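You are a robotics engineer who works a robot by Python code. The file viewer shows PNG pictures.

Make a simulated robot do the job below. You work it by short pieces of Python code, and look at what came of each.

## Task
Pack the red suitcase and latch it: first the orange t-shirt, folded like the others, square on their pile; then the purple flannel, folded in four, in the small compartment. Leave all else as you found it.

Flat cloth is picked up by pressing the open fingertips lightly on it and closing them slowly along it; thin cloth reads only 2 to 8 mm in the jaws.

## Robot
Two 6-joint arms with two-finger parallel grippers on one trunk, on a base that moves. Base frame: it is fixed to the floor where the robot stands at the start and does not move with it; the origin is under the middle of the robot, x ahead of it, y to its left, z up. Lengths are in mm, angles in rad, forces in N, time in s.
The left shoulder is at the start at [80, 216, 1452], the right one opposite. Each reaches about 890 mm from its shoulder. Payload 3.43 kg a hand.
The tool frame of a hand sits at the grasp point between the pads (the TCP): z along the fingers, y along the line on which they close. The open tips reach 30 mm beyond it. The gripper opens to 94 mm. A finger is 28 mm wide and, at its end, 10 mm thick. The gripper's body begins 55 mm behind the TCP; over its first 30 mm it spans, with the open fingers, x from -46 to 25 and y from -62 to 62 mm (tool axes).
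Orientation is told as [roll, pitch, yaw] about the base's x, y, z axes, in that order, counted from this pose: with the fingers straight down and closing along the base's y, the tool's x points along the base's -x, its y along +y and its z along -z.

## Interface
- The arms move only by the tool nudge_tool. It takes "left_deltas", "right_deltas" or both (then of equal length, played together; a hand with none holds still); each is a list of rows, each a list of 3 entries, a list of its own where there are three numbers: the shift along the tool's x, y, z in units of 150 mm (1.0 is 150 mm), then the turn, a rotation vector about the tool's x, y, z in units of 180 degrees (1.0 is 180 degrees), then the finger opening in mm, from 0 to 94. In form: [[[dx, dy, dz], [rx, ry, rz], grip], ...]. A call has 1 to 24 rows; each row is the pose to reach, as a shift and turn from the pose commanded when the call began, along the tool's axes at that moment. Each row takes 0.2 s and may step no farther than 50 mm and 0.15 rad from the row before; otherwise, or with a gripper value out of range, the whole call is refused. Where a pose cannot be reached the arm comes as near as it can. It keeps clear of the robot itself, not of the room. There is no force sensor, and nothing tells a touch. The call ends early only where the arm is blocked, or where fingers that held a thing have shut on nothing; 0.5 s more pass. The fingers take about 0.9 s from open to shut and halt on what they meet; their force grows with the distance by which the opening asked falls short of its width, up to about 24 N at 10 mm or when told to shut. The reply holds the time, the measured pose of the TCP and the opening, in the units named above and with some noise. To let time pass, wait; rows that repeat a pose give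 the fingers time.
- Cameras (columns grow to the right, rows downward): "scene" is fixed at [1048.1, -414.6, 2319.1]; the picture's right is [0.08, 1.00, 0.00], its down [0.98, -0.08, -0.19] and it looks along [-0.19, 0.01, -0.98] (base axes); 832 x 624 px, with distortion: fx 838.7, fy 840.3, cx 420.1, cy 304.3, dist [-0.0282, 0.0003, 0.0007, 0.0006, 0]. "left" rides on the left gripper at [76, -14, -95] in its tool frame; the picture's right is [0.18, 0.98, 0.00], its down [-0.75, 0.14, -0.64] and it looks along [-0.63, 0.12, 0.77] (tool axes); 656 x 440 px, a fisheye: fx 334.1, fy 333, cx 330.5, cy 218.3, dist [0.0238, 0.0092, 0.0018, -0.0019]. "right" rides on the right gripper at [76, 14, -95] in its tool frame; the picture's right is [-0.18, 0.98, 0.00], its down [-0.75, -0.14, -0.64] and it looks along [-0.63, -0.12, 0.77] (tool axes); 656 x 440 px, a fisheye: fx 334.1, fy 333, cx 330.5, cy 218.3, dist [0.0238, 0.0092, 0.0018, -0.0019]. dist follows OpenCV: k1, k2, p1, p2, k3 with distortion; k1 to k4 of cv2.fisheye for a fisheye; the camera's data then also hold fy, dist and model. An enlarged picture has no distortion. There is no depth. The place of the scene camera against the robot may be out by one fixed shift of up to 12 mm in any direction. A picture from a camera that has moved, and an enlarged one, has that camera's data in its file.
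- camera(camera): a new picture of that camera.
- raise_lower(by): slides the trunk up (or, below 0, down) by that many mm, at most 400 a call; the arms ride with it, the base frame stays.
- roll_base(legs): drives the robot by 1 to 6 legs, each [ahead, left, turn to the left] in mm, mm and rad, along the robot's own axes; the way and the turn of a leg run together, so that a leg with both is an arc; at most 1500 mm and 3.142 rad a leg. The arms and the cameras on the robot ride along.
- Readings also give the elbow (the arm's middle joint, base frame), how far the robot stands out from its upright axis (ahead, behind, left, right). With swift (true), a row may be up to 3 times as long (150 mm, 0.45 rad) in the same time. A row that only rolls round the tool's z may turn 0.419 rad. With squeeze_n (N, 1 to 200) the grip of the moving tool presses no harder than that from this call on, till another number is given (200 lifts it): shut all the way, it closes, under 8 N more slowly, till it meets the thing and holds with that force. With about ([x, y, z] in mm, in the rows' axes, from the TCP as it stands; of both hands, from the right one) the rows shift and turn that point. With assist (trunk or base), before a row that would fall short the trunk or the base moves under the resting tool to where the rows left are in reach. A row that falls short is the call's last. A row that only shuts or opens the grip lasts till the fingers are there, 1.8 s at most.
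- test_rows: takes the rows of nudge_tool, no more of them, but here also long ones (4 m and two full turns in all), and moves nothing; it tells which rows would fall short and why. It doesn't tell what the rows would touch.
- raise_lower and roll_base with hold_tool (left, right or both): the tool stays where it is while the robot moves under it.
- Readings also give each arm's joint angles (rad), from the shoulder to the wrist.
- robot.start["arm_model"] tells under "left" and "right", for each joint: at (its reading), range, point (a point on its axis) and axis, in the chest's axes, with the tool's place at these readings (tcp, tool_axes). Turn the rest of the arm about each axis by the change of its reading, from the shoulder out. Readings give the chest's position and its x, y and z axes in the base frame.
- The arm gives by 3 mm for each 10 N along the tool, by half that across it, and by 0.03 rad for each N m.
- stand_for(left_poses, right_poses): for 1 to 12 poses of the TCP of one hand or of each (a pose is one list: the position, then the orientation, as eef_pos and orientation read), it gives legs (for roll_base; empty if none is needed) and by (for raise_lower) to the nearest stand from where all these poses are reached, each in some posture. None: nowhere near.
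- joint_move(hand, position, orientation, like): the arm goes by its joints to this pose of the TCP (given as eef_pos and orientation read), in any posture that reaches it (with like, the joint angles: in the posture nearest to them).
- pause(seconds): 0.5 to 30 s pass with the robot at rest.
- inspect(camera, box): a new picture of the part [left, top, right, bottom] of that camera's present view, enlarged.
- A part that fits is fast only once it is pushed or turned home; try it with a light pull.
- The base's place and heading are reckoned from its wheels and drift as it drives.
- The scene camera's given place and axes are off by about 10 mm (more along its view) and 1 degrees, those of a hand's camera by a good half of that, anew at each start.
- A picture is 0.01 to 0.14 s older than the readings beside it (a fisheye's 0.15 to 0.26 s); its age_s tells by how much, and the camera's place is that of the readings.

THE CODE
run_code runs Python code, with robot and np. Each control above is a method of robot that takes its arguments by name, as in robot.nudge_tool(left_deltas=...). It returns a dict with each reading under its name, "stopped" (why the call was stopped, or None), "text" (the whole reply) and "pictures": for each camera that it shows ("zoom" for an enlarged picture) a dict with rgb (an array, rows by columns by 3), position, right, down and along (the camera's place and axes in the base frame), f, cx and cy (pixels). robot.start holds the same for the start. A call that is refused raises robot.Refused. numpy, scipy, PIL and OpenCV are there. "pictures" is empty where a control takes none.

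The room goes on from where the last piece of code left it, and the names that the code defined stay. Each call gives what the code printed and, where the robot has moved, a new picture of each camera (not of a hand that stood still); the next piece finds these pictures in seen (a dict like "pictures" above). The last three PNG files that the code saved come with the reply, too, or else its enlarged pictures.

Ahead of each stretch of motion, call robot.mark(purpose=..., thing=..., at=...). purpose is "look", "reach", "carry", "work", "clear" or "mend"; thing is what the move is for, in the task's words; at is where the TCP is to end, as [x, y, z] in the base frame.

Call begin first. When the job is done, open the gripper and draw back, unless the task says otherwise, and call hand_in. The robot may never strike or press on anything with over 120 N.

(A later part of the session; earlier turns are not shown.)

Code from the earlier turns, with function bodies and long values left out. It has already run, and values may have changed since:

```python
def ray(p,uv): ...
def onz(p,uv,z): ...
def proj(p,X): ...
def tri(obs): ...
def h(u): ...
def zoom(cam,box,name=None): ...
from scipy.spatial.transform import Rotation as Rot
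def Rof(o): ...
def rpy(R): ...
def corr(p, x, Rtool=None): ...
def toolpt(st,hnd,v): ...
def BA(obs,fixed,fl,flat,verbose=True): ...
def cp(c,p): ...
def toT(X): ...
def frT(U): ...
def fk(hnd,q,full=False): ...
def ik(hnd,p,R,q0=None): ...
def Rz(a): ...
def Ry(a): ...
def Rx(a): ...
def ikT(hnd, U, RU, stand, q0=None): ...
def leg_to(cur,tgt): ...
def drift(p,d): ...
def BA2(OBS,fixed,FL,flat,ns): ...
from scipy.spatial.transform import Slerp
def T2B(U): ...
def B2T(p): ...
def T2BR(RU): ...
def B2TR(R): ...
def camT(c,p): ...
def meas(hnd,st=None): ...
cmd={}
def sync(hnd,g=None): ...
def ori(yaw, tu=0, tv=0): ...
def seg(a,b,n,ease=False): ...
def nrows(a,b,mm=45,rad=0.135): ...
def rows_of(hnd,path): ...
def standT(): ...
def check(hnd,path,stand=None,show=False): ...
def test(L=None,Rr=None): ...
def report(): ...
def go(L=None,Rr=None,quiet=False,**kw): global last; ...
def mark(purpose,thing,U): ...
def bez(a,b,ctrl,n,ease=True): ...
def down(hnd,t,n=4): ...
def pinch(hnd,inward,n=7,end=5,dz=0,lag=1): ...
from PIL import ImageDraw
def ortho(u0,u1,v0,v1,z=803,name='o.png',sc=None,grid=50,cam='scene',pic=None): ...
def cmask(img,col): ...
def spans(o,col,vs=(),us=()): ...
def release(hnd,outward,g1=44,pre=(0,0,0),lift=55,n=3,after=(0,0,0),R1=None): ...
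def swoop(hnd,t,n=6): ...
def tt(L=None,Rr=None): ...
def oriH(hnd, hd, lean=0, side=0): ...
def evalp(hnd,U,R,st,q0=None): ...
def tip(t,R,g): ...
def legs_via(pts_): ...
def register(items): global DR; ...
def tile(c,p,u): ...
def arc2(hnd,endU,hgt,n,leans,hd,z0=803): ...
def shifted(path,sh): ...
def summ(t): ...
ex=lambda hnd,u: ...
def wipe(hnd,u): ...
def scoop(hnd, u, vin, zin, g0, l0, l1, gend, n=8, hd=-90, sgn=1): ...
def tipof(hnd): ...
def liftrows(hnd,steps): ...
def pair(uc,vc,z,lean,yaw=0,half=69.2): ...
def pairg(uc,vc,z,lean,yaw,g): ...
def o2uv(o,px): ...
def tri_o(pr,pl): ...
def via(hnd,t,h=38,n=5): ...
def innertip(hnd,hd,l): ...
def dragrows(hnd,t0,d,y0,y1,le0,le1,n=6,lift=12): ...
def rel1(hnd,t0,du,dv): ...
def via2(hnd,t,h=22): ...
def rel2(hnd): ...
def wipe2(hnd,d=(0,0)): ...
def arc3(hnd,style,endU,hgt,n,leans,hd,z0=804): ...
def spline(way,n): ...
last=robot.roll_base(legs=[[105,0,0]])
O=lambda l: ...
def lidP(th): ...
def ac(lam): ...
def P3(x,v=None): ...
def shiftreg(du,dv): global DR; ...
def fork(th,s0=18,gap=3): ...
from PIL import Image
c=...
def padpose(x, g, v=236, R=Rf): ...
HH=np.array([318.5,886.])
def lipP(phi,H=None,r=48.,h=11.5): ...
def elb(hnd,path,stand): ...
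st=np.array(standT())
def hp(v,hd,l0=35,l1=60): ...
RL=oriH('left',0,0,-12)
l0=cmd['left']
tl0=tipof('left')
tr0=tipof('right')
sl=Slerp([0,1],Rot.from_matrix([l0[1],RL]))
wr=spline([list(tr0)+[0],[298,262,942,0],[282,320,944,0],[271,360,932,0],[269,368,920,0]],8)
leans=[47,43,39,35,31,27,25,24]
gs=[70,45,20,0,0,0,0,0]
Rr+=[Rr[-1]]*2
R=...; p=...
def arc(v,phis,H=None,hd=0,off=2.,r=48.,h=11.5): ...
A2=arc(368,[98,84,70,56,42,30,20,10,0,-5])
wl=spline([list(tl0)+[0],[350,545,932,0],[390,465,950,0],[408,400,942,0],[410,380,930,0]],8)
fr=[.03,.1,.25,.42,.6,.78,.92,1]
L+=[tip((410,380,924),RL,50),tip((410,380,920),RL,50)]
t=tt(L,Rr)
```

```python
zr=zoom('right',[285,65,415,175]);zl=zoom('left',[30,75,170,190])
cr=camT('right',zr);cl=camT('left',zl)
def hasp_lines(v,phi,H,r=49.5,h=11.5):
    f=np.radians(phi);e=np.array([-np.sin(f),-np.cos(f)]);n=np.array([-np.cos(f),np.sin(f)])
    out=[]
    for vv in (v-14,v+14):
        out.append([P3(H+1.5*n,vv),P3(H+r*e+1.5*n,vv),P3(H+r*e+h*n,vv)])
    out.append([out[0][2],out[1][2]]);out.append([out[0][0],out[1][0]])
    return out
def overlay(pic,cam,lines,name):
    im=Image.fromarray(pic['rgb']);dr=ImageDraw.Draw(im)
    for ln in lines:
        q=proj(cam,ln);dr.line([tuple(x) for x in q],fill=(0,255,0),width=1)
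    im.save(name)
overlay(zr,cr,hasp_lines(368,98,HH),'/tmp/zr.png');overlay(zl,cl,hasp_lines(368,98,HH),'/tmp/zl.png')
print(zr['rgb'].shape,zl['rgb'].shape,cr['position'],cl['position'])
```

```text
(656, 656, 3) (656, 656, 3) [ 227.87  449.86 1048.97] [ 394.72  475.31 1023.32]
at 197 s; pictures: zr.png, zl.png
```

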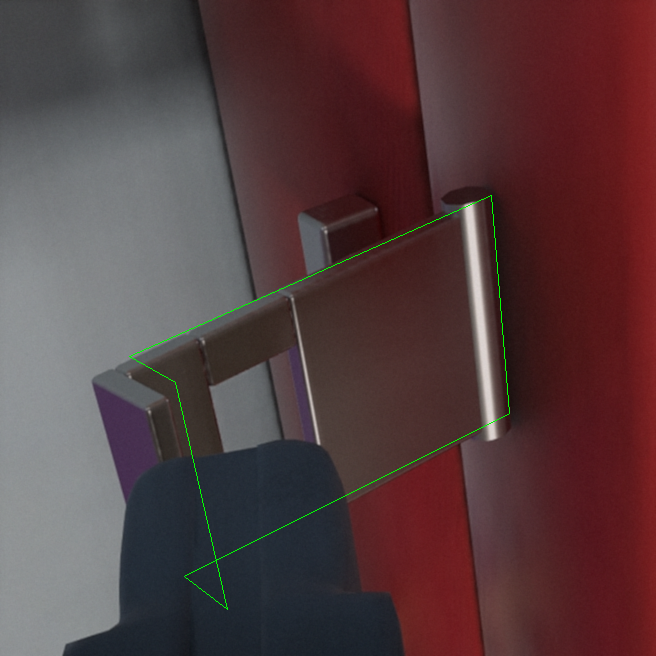

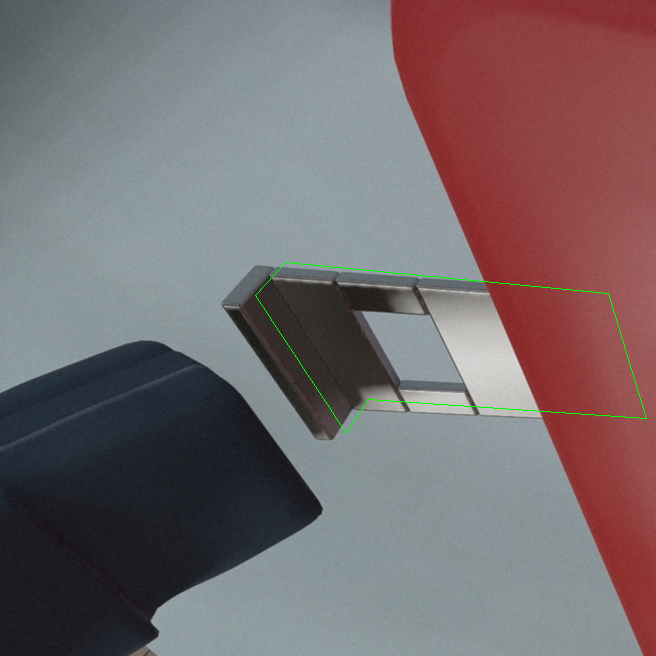

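```python
for nm,a,b in (('lip top outer',(150,410),(222,305)),('lip top inner',(168,400),(238,308)),('lip bottom outer',(95,380),(256,267)),('slot inner',(293,296),(417,288)),('slot outer',(203,341),(336,281))):
    print(nm,tri([(cr,a),(cl,b)]))
def onv(c,uv,v):
    d=ray(c,uv)[0];o=np.array(c['position']);return o+d*(v-o[1])/d[1]
for v in (380,381.5,383):
    print(v,'hinge',onv(cr,(466,196),v+1),'lip top',onv(cr,(159,405),v),'slot',onv(cr,(293,296),v),onv(cr,(203,341),v),'catch',onv(cr,(300,213),v-7),onv(cr,(325,230),v-7),onv(cr,(378,208),v-7))
# finger tip in picture vs. told
p,R,g=meas['right'] if len(meas['right'])==3 else (meas['right'][0],meas['right'][1],0)
t_=p+R[:,2]*30;a,c=ac(24)
print(t_,proj(cr,[t_+[0,14,0]+k*P3(c,0) for k in(-10,0,10)]),proj(cl,[t_+[0,s,0]+10*P3(c,0) for s in(14,-14)]))
```

```text
lip top outer (array([267.19, 381.17, 906.69]), [0.17541113913539397, 0.17541113913540193])
lip top inner (array([269.39, 381.22, 906.57]), [0.36452740798026795, 0.36452740798028166])
lip bottom outer (array([265.22, 381.11, 895.38]), [0.2336850857327103, 0.23368508573266542])
slot inner (array([289.71, 381.45, 894.03]), [0.33979124709132047, 0.3397912470913091])
slot outer (array([277.82, 381.18, 895.75]), [0.16878113890837385, 0.16878113890838434])
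380 hinge [317.98 381.   882.8 ] lip top [269.07 380.   903.53] slot [291.21 380.   889.91] [278.75 380.   892.7 ] catch [310.48 373.   849.31] [310.08 373.   857.89] [318.56 373.   857.06]
381.5 hinge [316.01 382.5  886.42] lip top [268.19 381.5  906.66] slot [289.85 381.5  893.33] [277.66 381.5  896.06] catch [308.87 374.5  853.2 ] [308.47 374.5  861.62] [316.79 374.5  860.81]
383 hinge [314.05 384.   890.04] lip top [267.3  383.   909.78] slot [288.49 383.   896.74] [276.57 383.   899.41] catch [307.26 376.   857.1 ] [306.87 376.   865.35] [315.02 376.   864.55]
Traceback (most recent call last):
  File "code110", line 8, in <module>
    p,R,g=meas['right'] if len(meas['right'])==3 else (meas['right'][0],meas['right'][1],0)
                               ~~~~^^^^^^^^^
TypeError: 'function' object is not subscriptable
at 197 s; pictures: none, as the robot has not moved
```

```python
t_=tipof('right');a,c=ac(24)
print(t_,proj(cr,[t_+[0,14,0]+k*P3(c,0) for k in(-10,0,10)]),proj(cl,[t_+[0,s,0]+10*P3(c,0) for s in(14,-14)]))
H2=np.array([316.3,885.9])
A2=arc(367.3,[100,86,72,58,44,32,21,12,5,0,-3],H=H2,off=1.,r=51,h=12)
for p,R,g in A2: print(np.round(p+R[:,2]*30,1))
Lp=[tip((410,380,917),RL,50),tip((410,380,914),RL,50)]
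t=tt(Lp+[Lp[-1]]*(len(A2)-2),A2);print(t)
if t.startswith('every'):
    mark('work','suitcase latch (left one)',A2[-1][0])
    go(Lp,A2)
```

```text
[269. 368. 920.] [[114.21 463.34]
 [216.59 445.16]
 [320.77 426.66]] [[218.4  376.08]
 [322.3  512.9 ]]
[267.2 367.3 906.2]
[263.7 367.3 893.9]
[263.2 367.3 881.1]
[265.9 367.3 868.5]
[271.5 367.3 856.9]
[278.4 367.3 848.3]
[286.2 367.3 841.8]
[293.4 367.3 837.7]
[299.4 367.3 835.3]
[303.8 367.3 834. ]
[306.5 367.3 833.5]
every row is in reach
left at [408.77 385.29 952.6 ] err [-1.23 -0.95  9.26] rot err [ 0.03 -0.11 -0.1 ] grip 48.3
right at [275.36 366.97 848.9 ] err [-5.14 -0.33  0.42] rot err [ 0.   -0.28  0.16] grip 0.0
t 199.9 chest [-152.86  428.22   -0.08 1420.9 ] stopped None
at 200 s; pictures: scene, right
```

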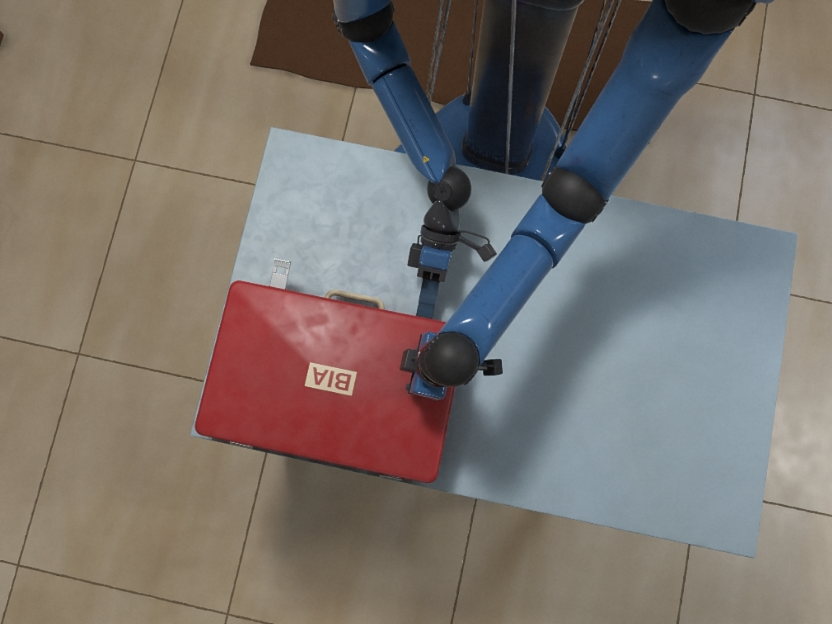

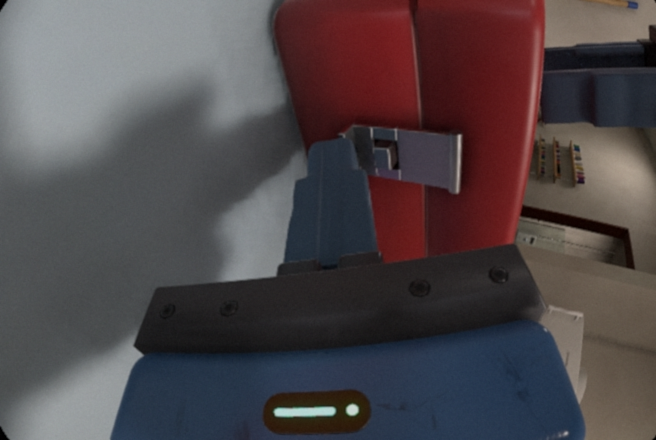

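```python
zr=zoom('right',[320,95,480,215],'/tmp/zr0.png');cr=camT('right',zr)
overlay(zr,cr,hasp_lines(367.3,0,H2,r=52,h=12),'/tmp/zr.png')
print(cr['position'])
o=ortho(230,620,20,480,z=915,name='/tmp/o1.png',grid=20)
print(last['text'])
```

```text
[191.73 447.96 914.2 ]
clock: 199.9
left_eef_pos: [898.6, -385.9, 952.6]
left_orientation: [0.002, -0.209, -1.857]
left_gripper_width: 48.3
left_joint angles: [-0.34, 0.449, 0.0, 1.367, 0.194, -1.728, -1.11]
left_elbow: [672.0, -140.0, 1111.0]
right_eef_pos: [765.4, -366.1, 848.9]
right_orientation: [1.052, 0.0, -1.852]
right_gripper_width: 0.0
right_joint angles: [-0.791, -0.25, 0.0, 1.583, -1.042, -0.709, 2.885]
right_elbow: [323.0, -440.0, 1061.0]
left joints allow a turn about the tool's z of: [1.745, -4.014]
right joints allow a turn about the tool's z of: [0.0, -5.76]
trunk travel left (down, up): [-752.0, 88.0]
robot x, y, heading: [377.7, -188.0, -0.367]
stands out: [610.0, 380.0, 360.0, 380.0]
chest position: [371.5, -187.3, 1420.9]
chest axes: [[0.9334, -0.3588, 0.0026], [0.3588, 0.9334, 0.0002], [-0.0025, 0.0008, 1.0]]
at 200 s; pictures: zr0.png, zr.png, o1.png
```

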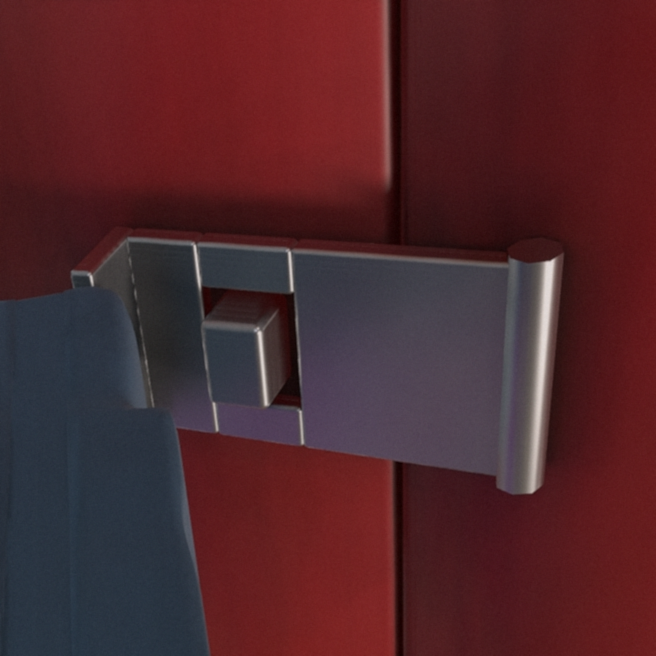

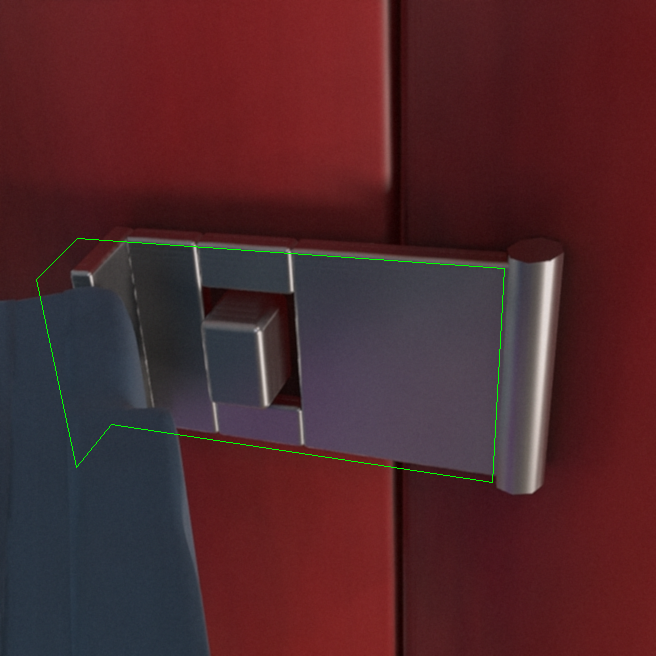

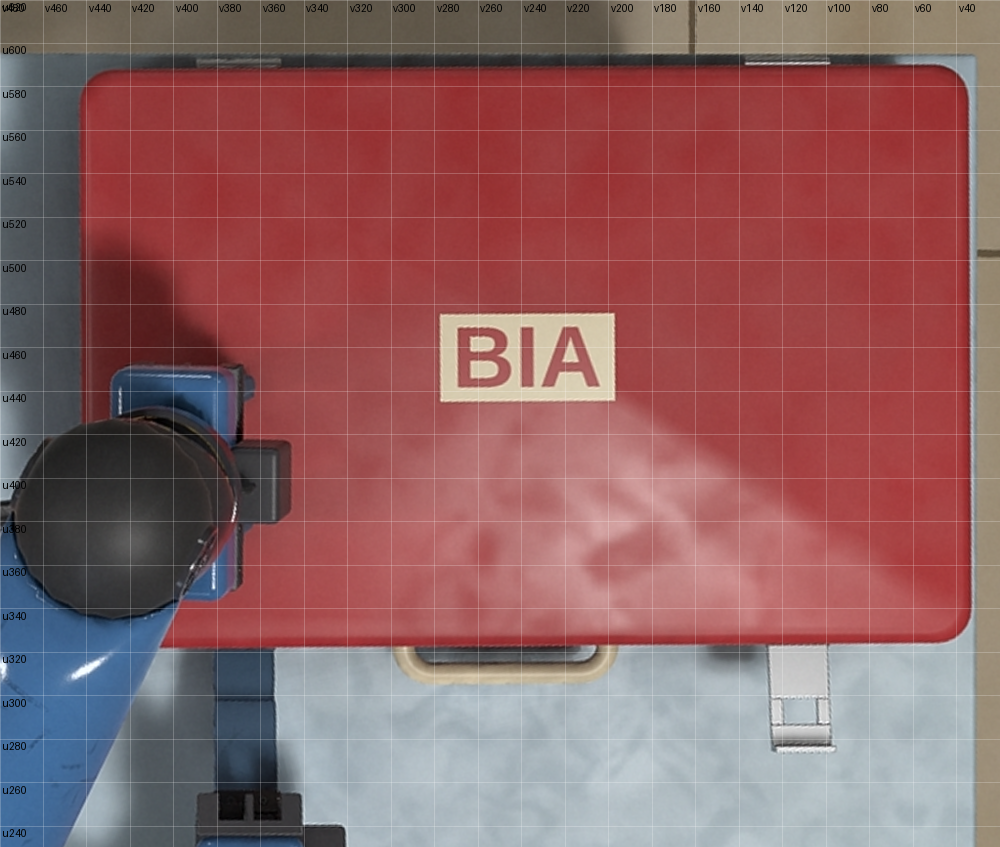

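```python
for v in (380,381.3,382.5):
    pts=[onv(cr,q,v) for q in ((507,263),(292,250),(197,244),(129,239))]
    print(v,np.round(pts,1).tolist(),'angle',np.degrees(np.arctan2(pts[0][0]-pts[-1][0],pts[0][2]-pts[-1][2])))
    pts=[onv(cr,q,v-28) for q in ((497,475),(303,445),(217,432))]
    print('   far edge',np.round(pts,1).tolist(),'angle',np.degrees(np.arctan2(pts[0][0]-pts[-1][0],pts[0][2]-pts[-1][2])))
    print('   hinge',onv(cr,(535,250),v+1.5),'catch',onv(cr,(204,320),v-7),onv(cr,(258,326),v-7),onv(cr,(280,305),v-7))
# vanishing-point estimate of the plate's direction (free of depth)
def planeN(c,a,b): 
    n=np.cross(ray(c,a)[0],ray(c,b)[0]);return n/np.linalg.norm(n)
n1=planeN(cr,(507,263),(129,239));n2=planeN(cr,(497,475),(217,432));d=np.cross(n1,n2);d/=np.linalg.norm(d);print('plate dir',d)
n3=planeN(cr,(397,0),(399,655));print('seam plane',n3, 'seam at u=321.5', [ (lambda d,o:o+d*(321.5-o[0])/d[0])(ray(cr,q)[0],np.array(cr['position'])) for q in((396,10),(399,640))])
```

```text
380 [[318.5, 380.0, 885.3], [318.2, 380.0, 860.9], [318.0, 380.0, 848.8], [318.1, 380.0, 839.3]] angle 0.5312088780059225
   far edge [[318.0, 352.0, 885.6], [318.3, 352.0, 860.7], [318.3, 352.0, 848.3]] angle -0.3942812848890157
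   hinge [318.96 381.5  887.97] catch [312.38 373.   851.44] [312.27 373.   858.53] [317.45 373.   859.25]
381.3 [[316.1, 381.3, 885.8], [315.7, 381.3, 862.0], [315.6, 381.3, 850.0], [315.7, 381.3, 840.8]] angle 0.5312088780059027
   far edge [[316.3, 353.3, 886.0], [316.5, 353.3, 861.4], [316.6, 353.3, 849.2]] angle -0.3942812848889238
   hinge [316.47 382.8  888.48] catch [310.29 374.3  852.53] [310.17 374.3  859.49] [315.27 374.3  860.2 ]
382.5 [[313.9, 382.5, 886.3], [313.5, 382.5, 862.9], [313.4, 382.5, 851.2], [313.5, 382.5, 842.1]] angle 0.5312088780059104
   far edge [[314.8, 354.5, 886.4], [315.0, 354.5, 862.1], [315.0, 354.5, 850.0]] angle -0.39428128488902103
   hinge [314.18 384.   888.96] catch [308.36 375.5  853.53] [308.25 375.5  860.38] [313.26 375.5  861.08]
plate dir [ 0.05 -0.03 -1.  ]
seam plane [-0.31  0.   -0.95] seam at u=321.5 [array([321.5 , 405.51, 872.35]), array([321.5 , 316.85, 872.31])]
at 200 s; pictures: none, as the robot has not moved
```

```python
p,R,g=cmd['right']
mark('work','suitcase latch (left one)',p+[5,0,-1.5])
go(None,[(p+[5,0,-1.5],R,g)])
zr=zoom('right',[320,95,480,215],'/tmp/zr0.png');cr=camT('right',zr)
```

```text
left at [408.91 385.54 952.9 ] err [-1.09 -0.7   9.56] rot err [-0.2  -0.5  -0.02] grip 49.8
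right at [276.21 366.9  848.5 ] err [-9.29 -0.4   1.52] rot err [ 0.   -0.22  0.28] grip 0.0
t 201.0 chest [-154.06  428.39   -0.08 1420.8 ] stopped None
at 201 s; pictures: scene, zr0.png
```

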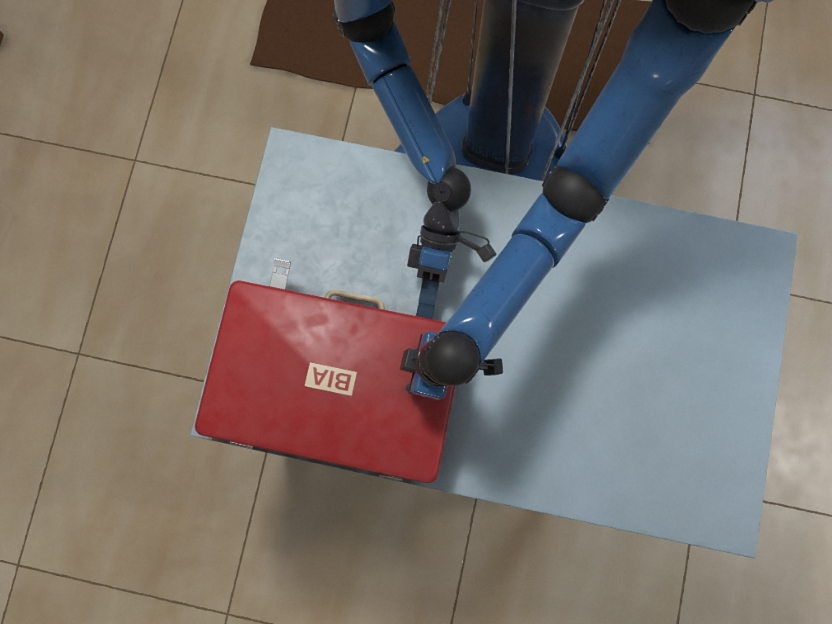

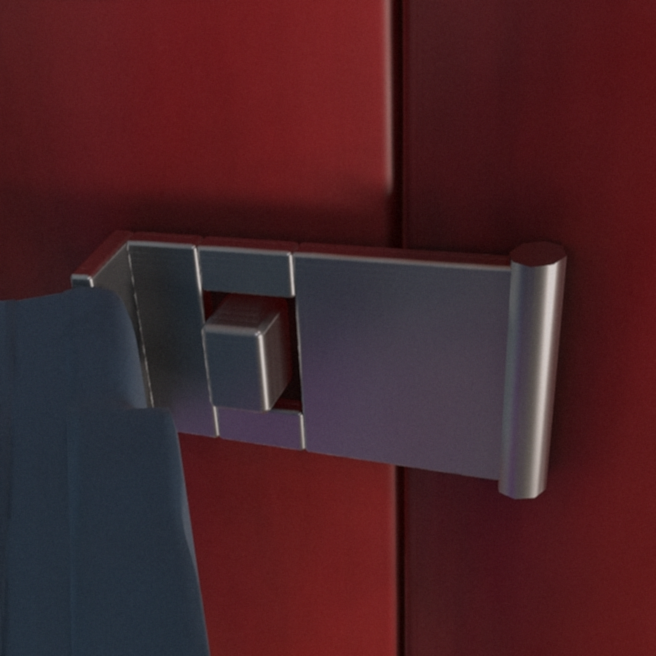

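```python
tr0=tipof('right');print(tr0)
wr=[(298,367,838),(282,364,848),(270,345,866),(264,308,887),(263,265,906),(264,222,920),(265,181,928),(267,145,930),(269,118,927),(270,108,920)]
leans=[60,58,54,48,42,36,31,27,25,24]
Rr=[tip(w,oriH('left',0,l),0) for w,l in zip(wr,leans)]
Rr+=[Rr[-1]]
RL2=oriH('left',0,0,-16);sl=Slerp([0,1],Rot.from_matrix([RL,RL2]))
wl=[(410,380,914),(410,380,918),(409,378,931),(405,356,939),(400,322,942),(395,286,942),(391,252,940),(388,226,936),(387,214,929),(387,213,922),(387,213,916)]
fr=[0,0,0,.15,.35,.55,.75,.9,1,1,1]
L=[tip(w,sl(f).as_matrix(),50) for w,f in zip(wl,fr)]
H1=np.array([318.1,887.3])
A1=arc(108,[100,86,72,58,44,32,21,12,5,0,-4],H=H1,off=0.,r=51,h=12)
check('left',L);check('right',Rr+A1)
t=tt(L+[L[-1]]*len(A1),Rr+A1);print(t)
if t.startswith('every'):
    mark('reach','suitcase latch (right one), other hand steadying the lid',Rr[-1][0])
    go(L,Rr)
```

```text
[311.49 367.3  831.98]
left ik err 0.0 margin 0.26 lowest elbow 1112 rows 11
right ik err 0.0 margin 0.14 lowest elbow 1058 rows 22
every row is in reach
left at [385.57 220.69 953.1 ] err [-1.43 -0.58  8.26] rot err [-0.1  -0.11 -0.09] grip 50.7
right at [257.39 108.79 948.  ] err [-0.4   0.79  0.59] rot err [-0.   -0.18 -0.01] grip 0.0
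t 204.3 chest [-151.    428.97   -0.08 1420.9 ] stopped None
at 204 s; pictures: scene, right, left
```

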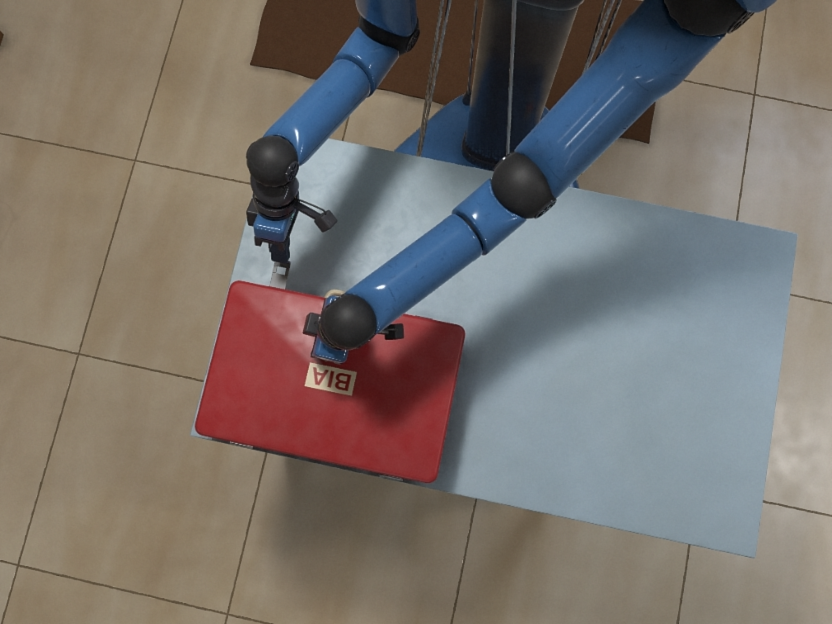

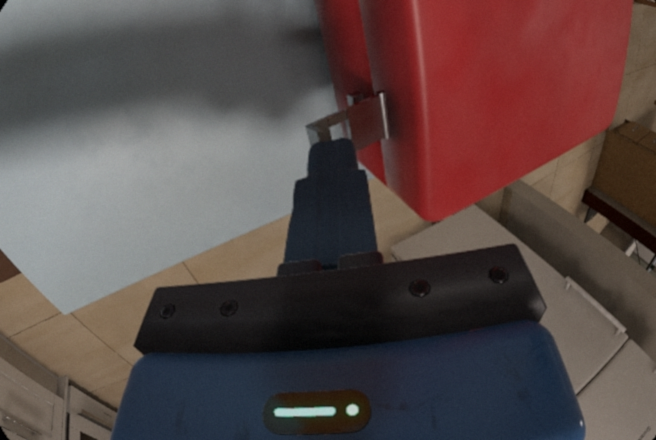

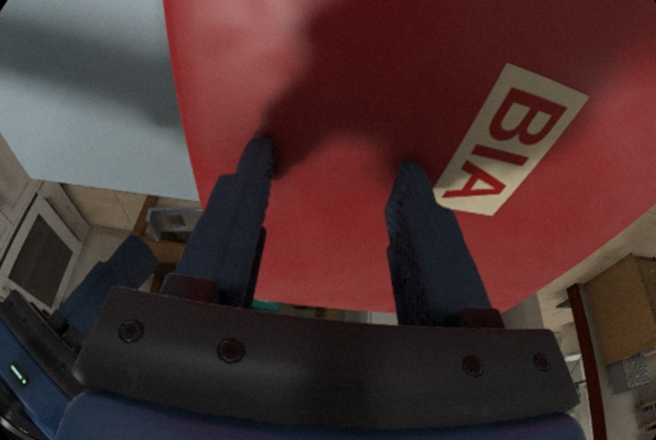

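```python
zr=zoom('right',[285,65,415,175]);cr=camT('right',zr)
overlay(zr,cr,hasp_lines(108,100,H1,r=52,h=12),'/tmp/zr.png')
A1=arc(108,[100,86,72,58,44,32,21,12,5,0,-5],H=H1,off=0.,r=51,h=12)
mark('work','suitcase latch (right one)',A1[-1][0])
go(None,A1)
zr=zoom('right',[320,95,480,215],'/tmp/zr0.png');cr=camT('right',zr)
```

```text
left at [385.13 220.77 953.2 ] err [-1.87 -0.5   8.36] rot err [-0.22 -0.38 -0.13] grip 50.1
right at [279.03 108.54 852.2 ] err [-5.58  0.54  1.75] rot err [-0.11 -0.22  0.16] grip 0.0
t 207.0 chest [-152.92  429.14   -0.08 1420.9 ] stopped None
at 207 s; pictures: scene, right, zr.png, zr0.png
```

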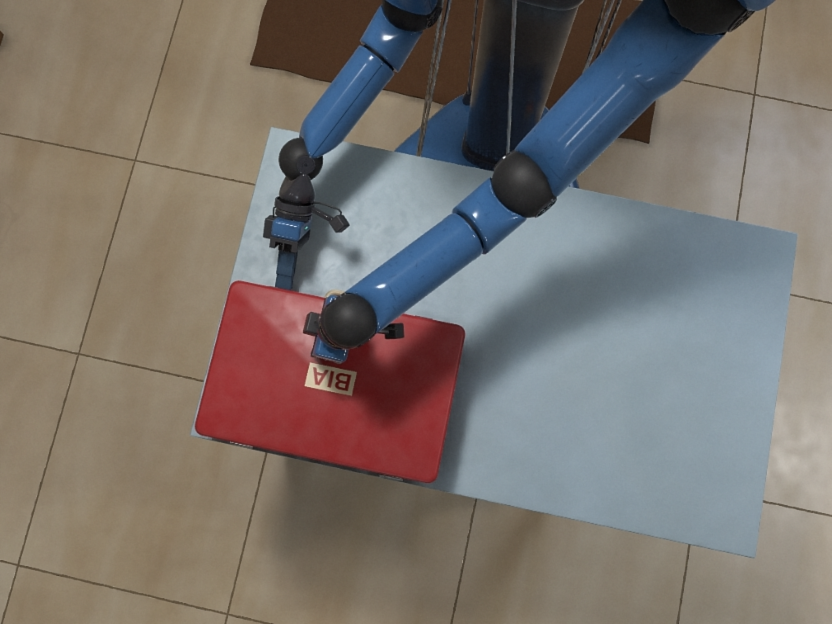

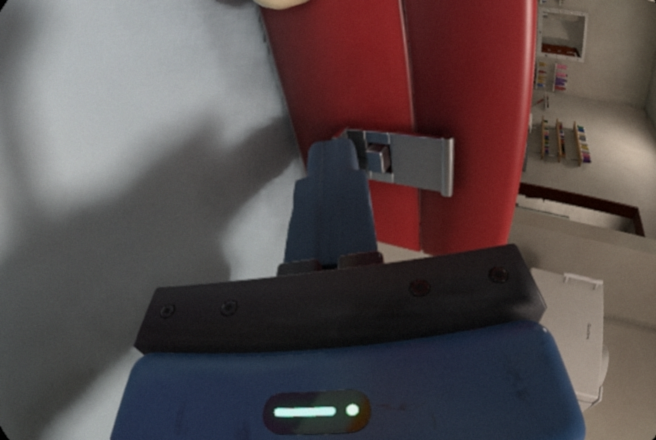

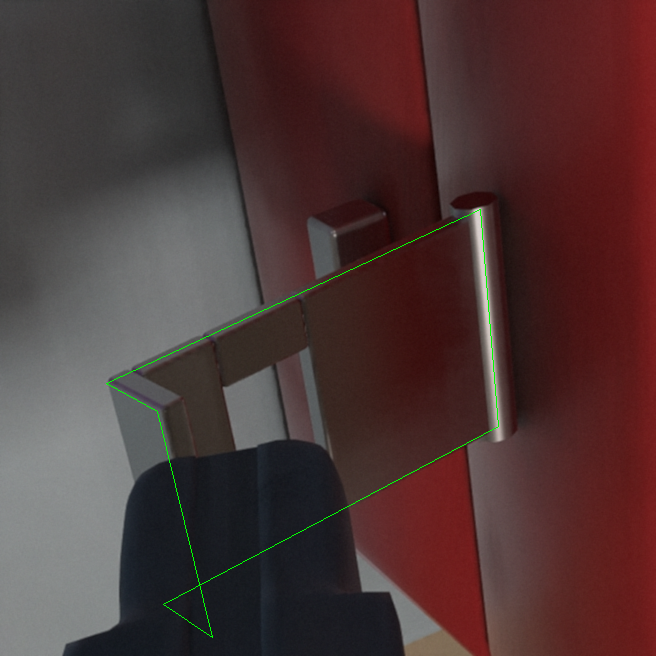

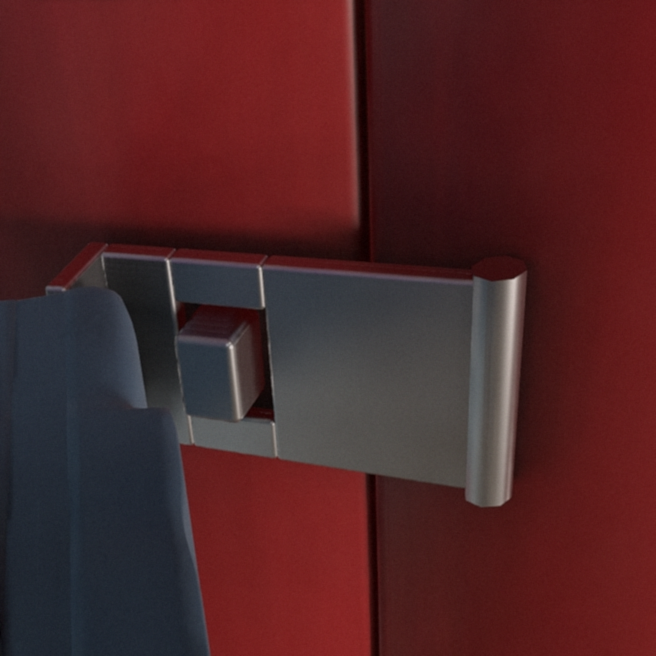

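```python
for v in (122,):
    pts=[onv(cr,q,v) for q in ((472,281),(264,267),(171,260),(104,255))]
    print(v,np.round(pts,1).tolist(),'angle',np.degrees(np.arctan2(pts[0][0]-pts[-1][0],pts[0][2]-pts[-1][2])))
    pts=[onv(cr,q,v-28) for q in ((465,487),(276,457),(191,444))]
    print('   far edge',np.round(pts,1).tolist(),'angle',np.degrees(np.arctan2(pts[0][0]-pts[-1][0],pts[0][2]-pts[-1][2])))
wr=[(300,108,840),(285,109,850),(271,111,866),(260,114,886),(252,118,906),(247,122,924),(245,125,938),(245,126,945)]
leans=[60,56,50,44,38,33,31,30];gs=[0,0,12,30,48,64,76,80]
Rr=[tip(w,oriH('left',0,l),g) for w,l,g in zip(wr,leans,gs)]
RL3=oriH('left',0,22,0);sl=Slerp([0,1],Rot.from_matrix([RL2,RL3]))
wl=[(387,213,916),(387,213,920),(385,216,936),(376,236,954),(360,270,965),(340,309,970),(318,348,971),(296,386,969),(276,421,965),(262,448,961),(257,459,960)]
fr=[0,0,0,.08,.22,.38,.54,.7,.84,.95,1]
L=[tip(w,sl(f).as_matrix(),50+30*f) for w,f in zip(wl,fr)]
Rr+=[Rr[-1]]*(len(L)-len(Rr))
check('left',L);check('right',Rr)
t=tt(L,Rr);print(t)
if t.startswith('every'):
    mark('clear','red suitcase',Rr[-1][0])
    go(L,Rr)
```

```text
122 [[317.2, 122.0, 886.2], [316.7, 122.0, 862.9], [316.6, 122.0, 851.0], [316.5, 122.0, 841.8]] angle 0.8575286524695331
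   far edge [[318.0, 94.0, 886.1], [318.0, 94.0, 861.8], [317.9, 94.0, 849.6]] angle 0.13655486878329143
left ik err 0.0 margin 0.17 lowest elbow 1057 rows 11
right ik err 0.0 margin 0.30 lowest elbow 1065 rows 11
right hand would fall short: row 3, 4, 5 (row 3: the arm would meet the robot's body; short by 24.0 mm and 0.122 rad; another posture of the arm reaches the last pose; with assist the robot looks for a place from which the rows are in reach)
at 207 s; pictures: scene
```

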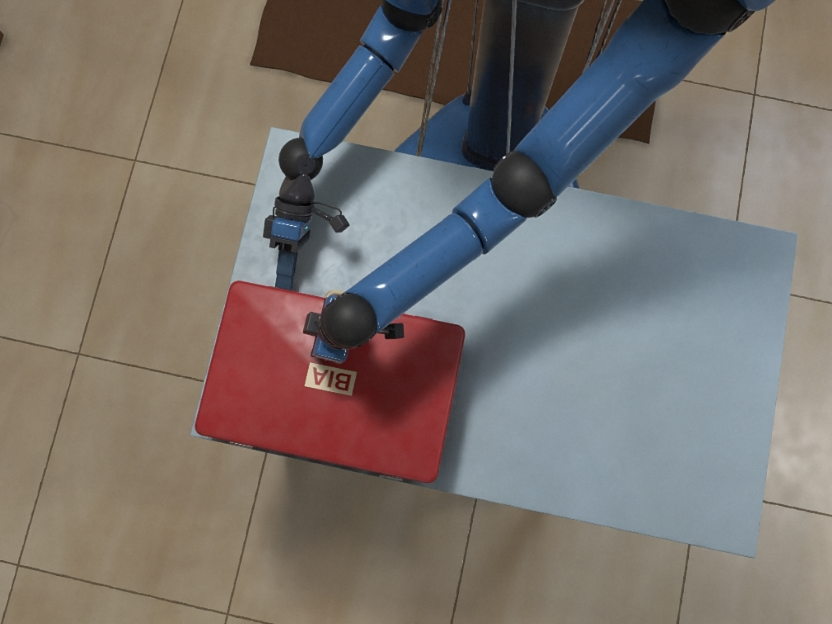

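```python
wr=[(300,108,840),(287,110,850),(275,116,865),(263,124,884),(253,133,904),(247,141,922),(245,147,937),(245,150,945)]
leans=[58,51,43,36,30,26,24,24];gs=[0,0,10,28,46,62,75,80]
Rr=[tip(w,oriH('left',0,l),g) for w,l,g in zip(wr,leans,gs)]
Rr+=[Rr[-1]]*(len(L)-len(Rr))
check('right',Rr)
t=tt(L,Rr);print(t)
if t.startswith('every'):
    mark('clear','red suitcase',Rr[-1][0])
    go(L,Rr)
```

```text
right ik err 0.0 margin 0.31 lowest elbow 1061 rows 11
every row is in reach
left at [244.53 459.02 988.6 ] err [-1.23  0.02  0.78] rot err [ 0.17  0.11 -0.24] grip 78.9
right at [232.57 149.57 972.8 ] err [-0.23 -0.43  0.39] rot err [ 0.11 -0.18 -0.24] grip 80.1
t 210.3 chest [-149.07  428.07   -0.08 1420.9 ] stopped None
at 210 s; pictures: scene, right, left
```

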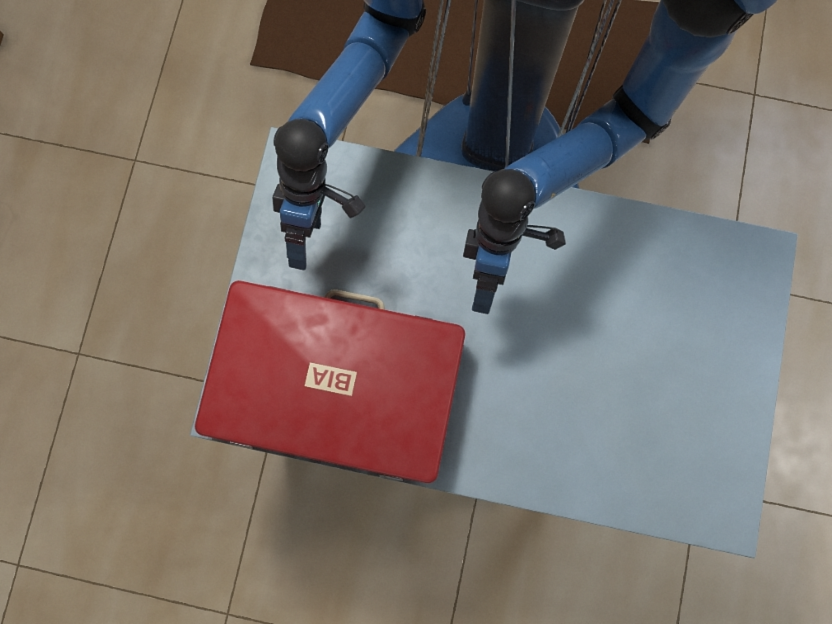

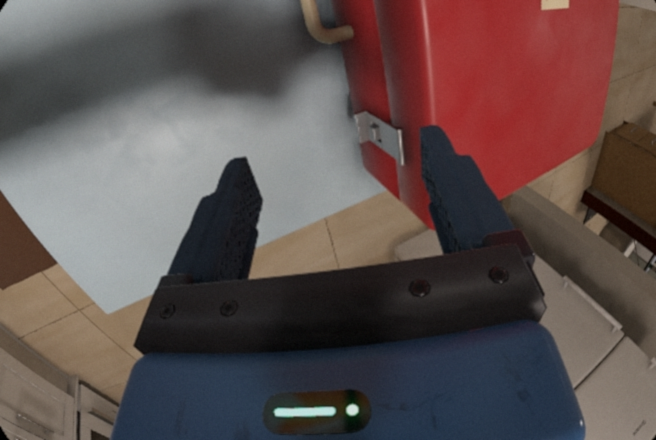

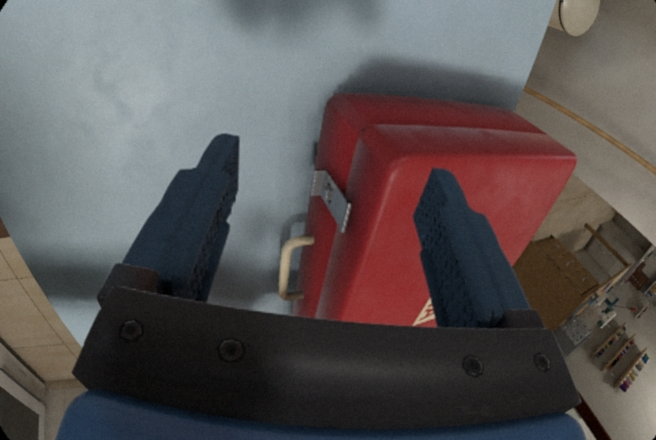

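```python
zr=zoom('right',[335,92,425,182]);cr=camT('right',zr)
zl=zoom('left',[285,155,375,245]);cl=camT('left',zl)
overlay(zr,cr,hasp_lines(108,0,H1,r=50,h=12),'/tmp/a.png');overlay(zl,cl,hasp_lines(367.3,0,np.array([316.3,887.5]),r=50,h=12),'/tmp/b.png')
both=np.hstack([np.array(Image.open('/tmp/a.png')),np.array(Image.open('/tmp/b.png'))]);Image.fromarray(both).save('/tmp/ab.png')
zs=zoom('left',[300,70,590,260],'/tmp/side.png')
s0=robot.start['pictures']['scene']['rgb'];s1=robot.camera(camera='scene')['pictures']['scene']['rgb']
Image.fromarray(np.hstack([s0,s1])).save('/tmp/cmp.png')
```

```text
at 210 s; pictures: ab.png, side.png, cmp.png
```

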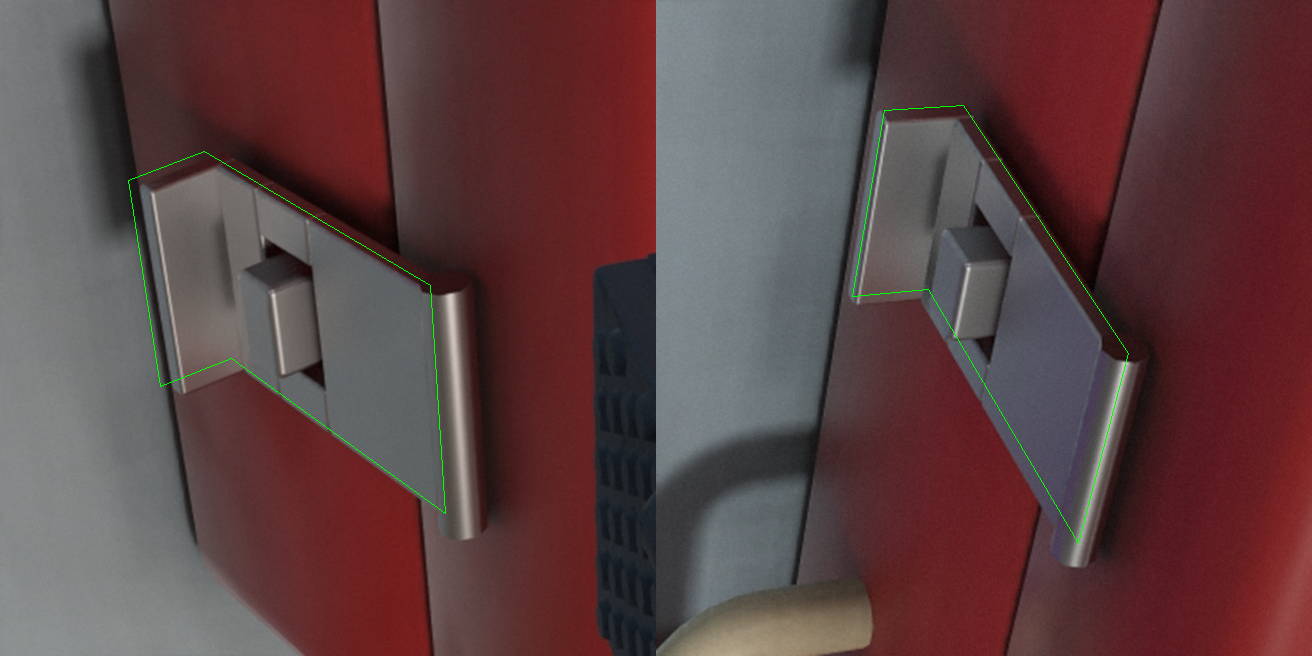

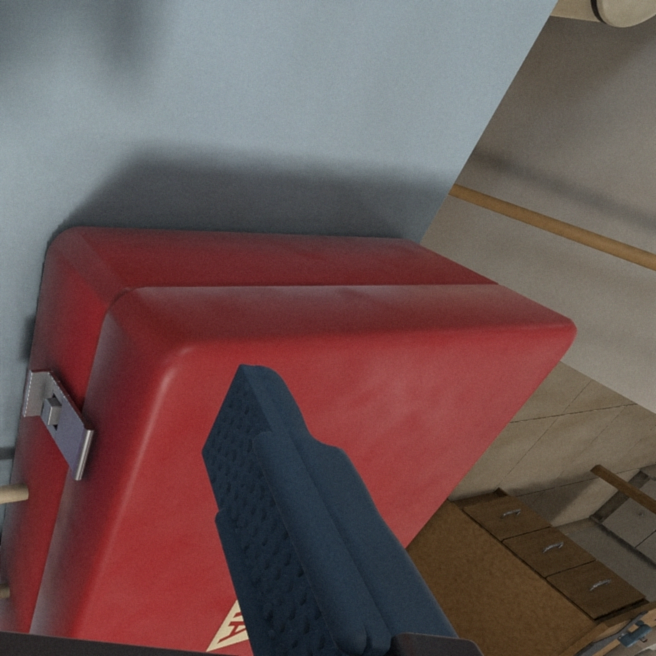

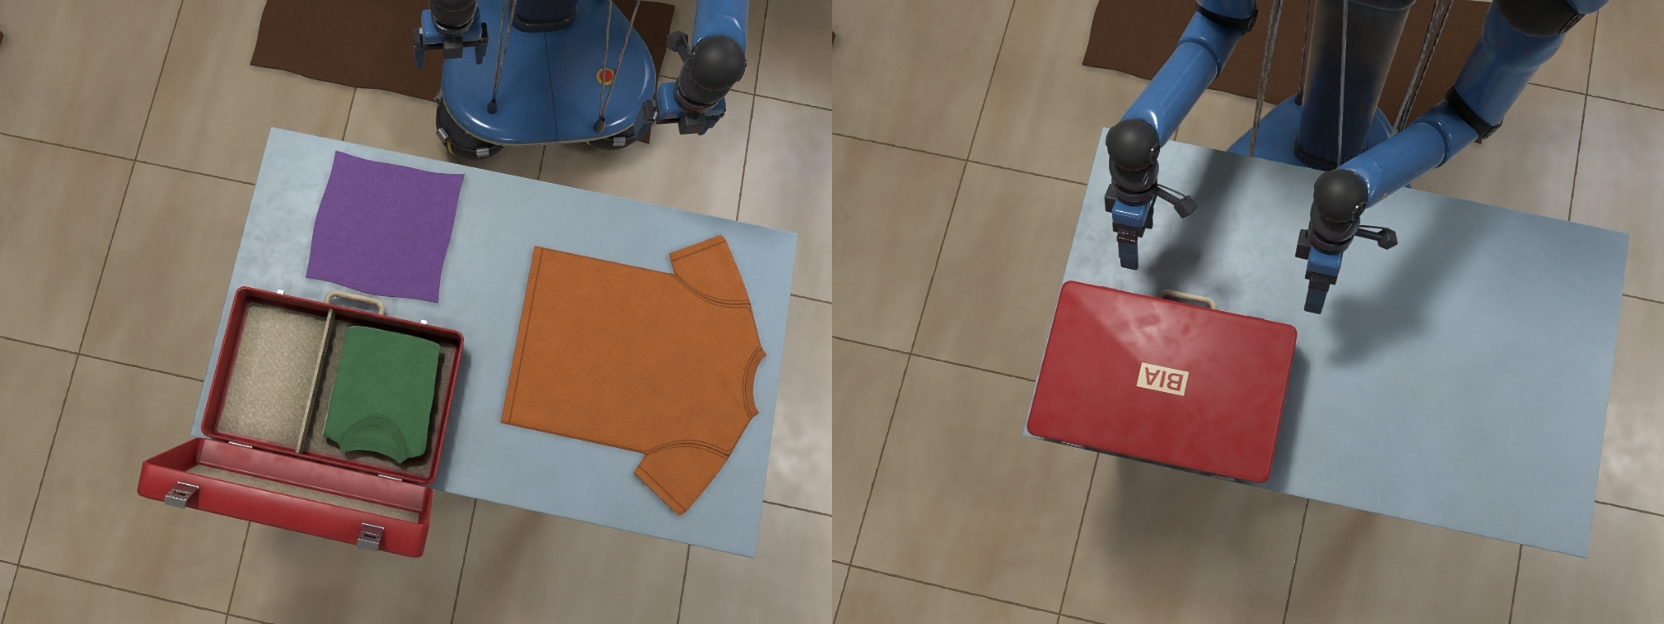

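Request:
hand_in()

```text
Handed in.
```

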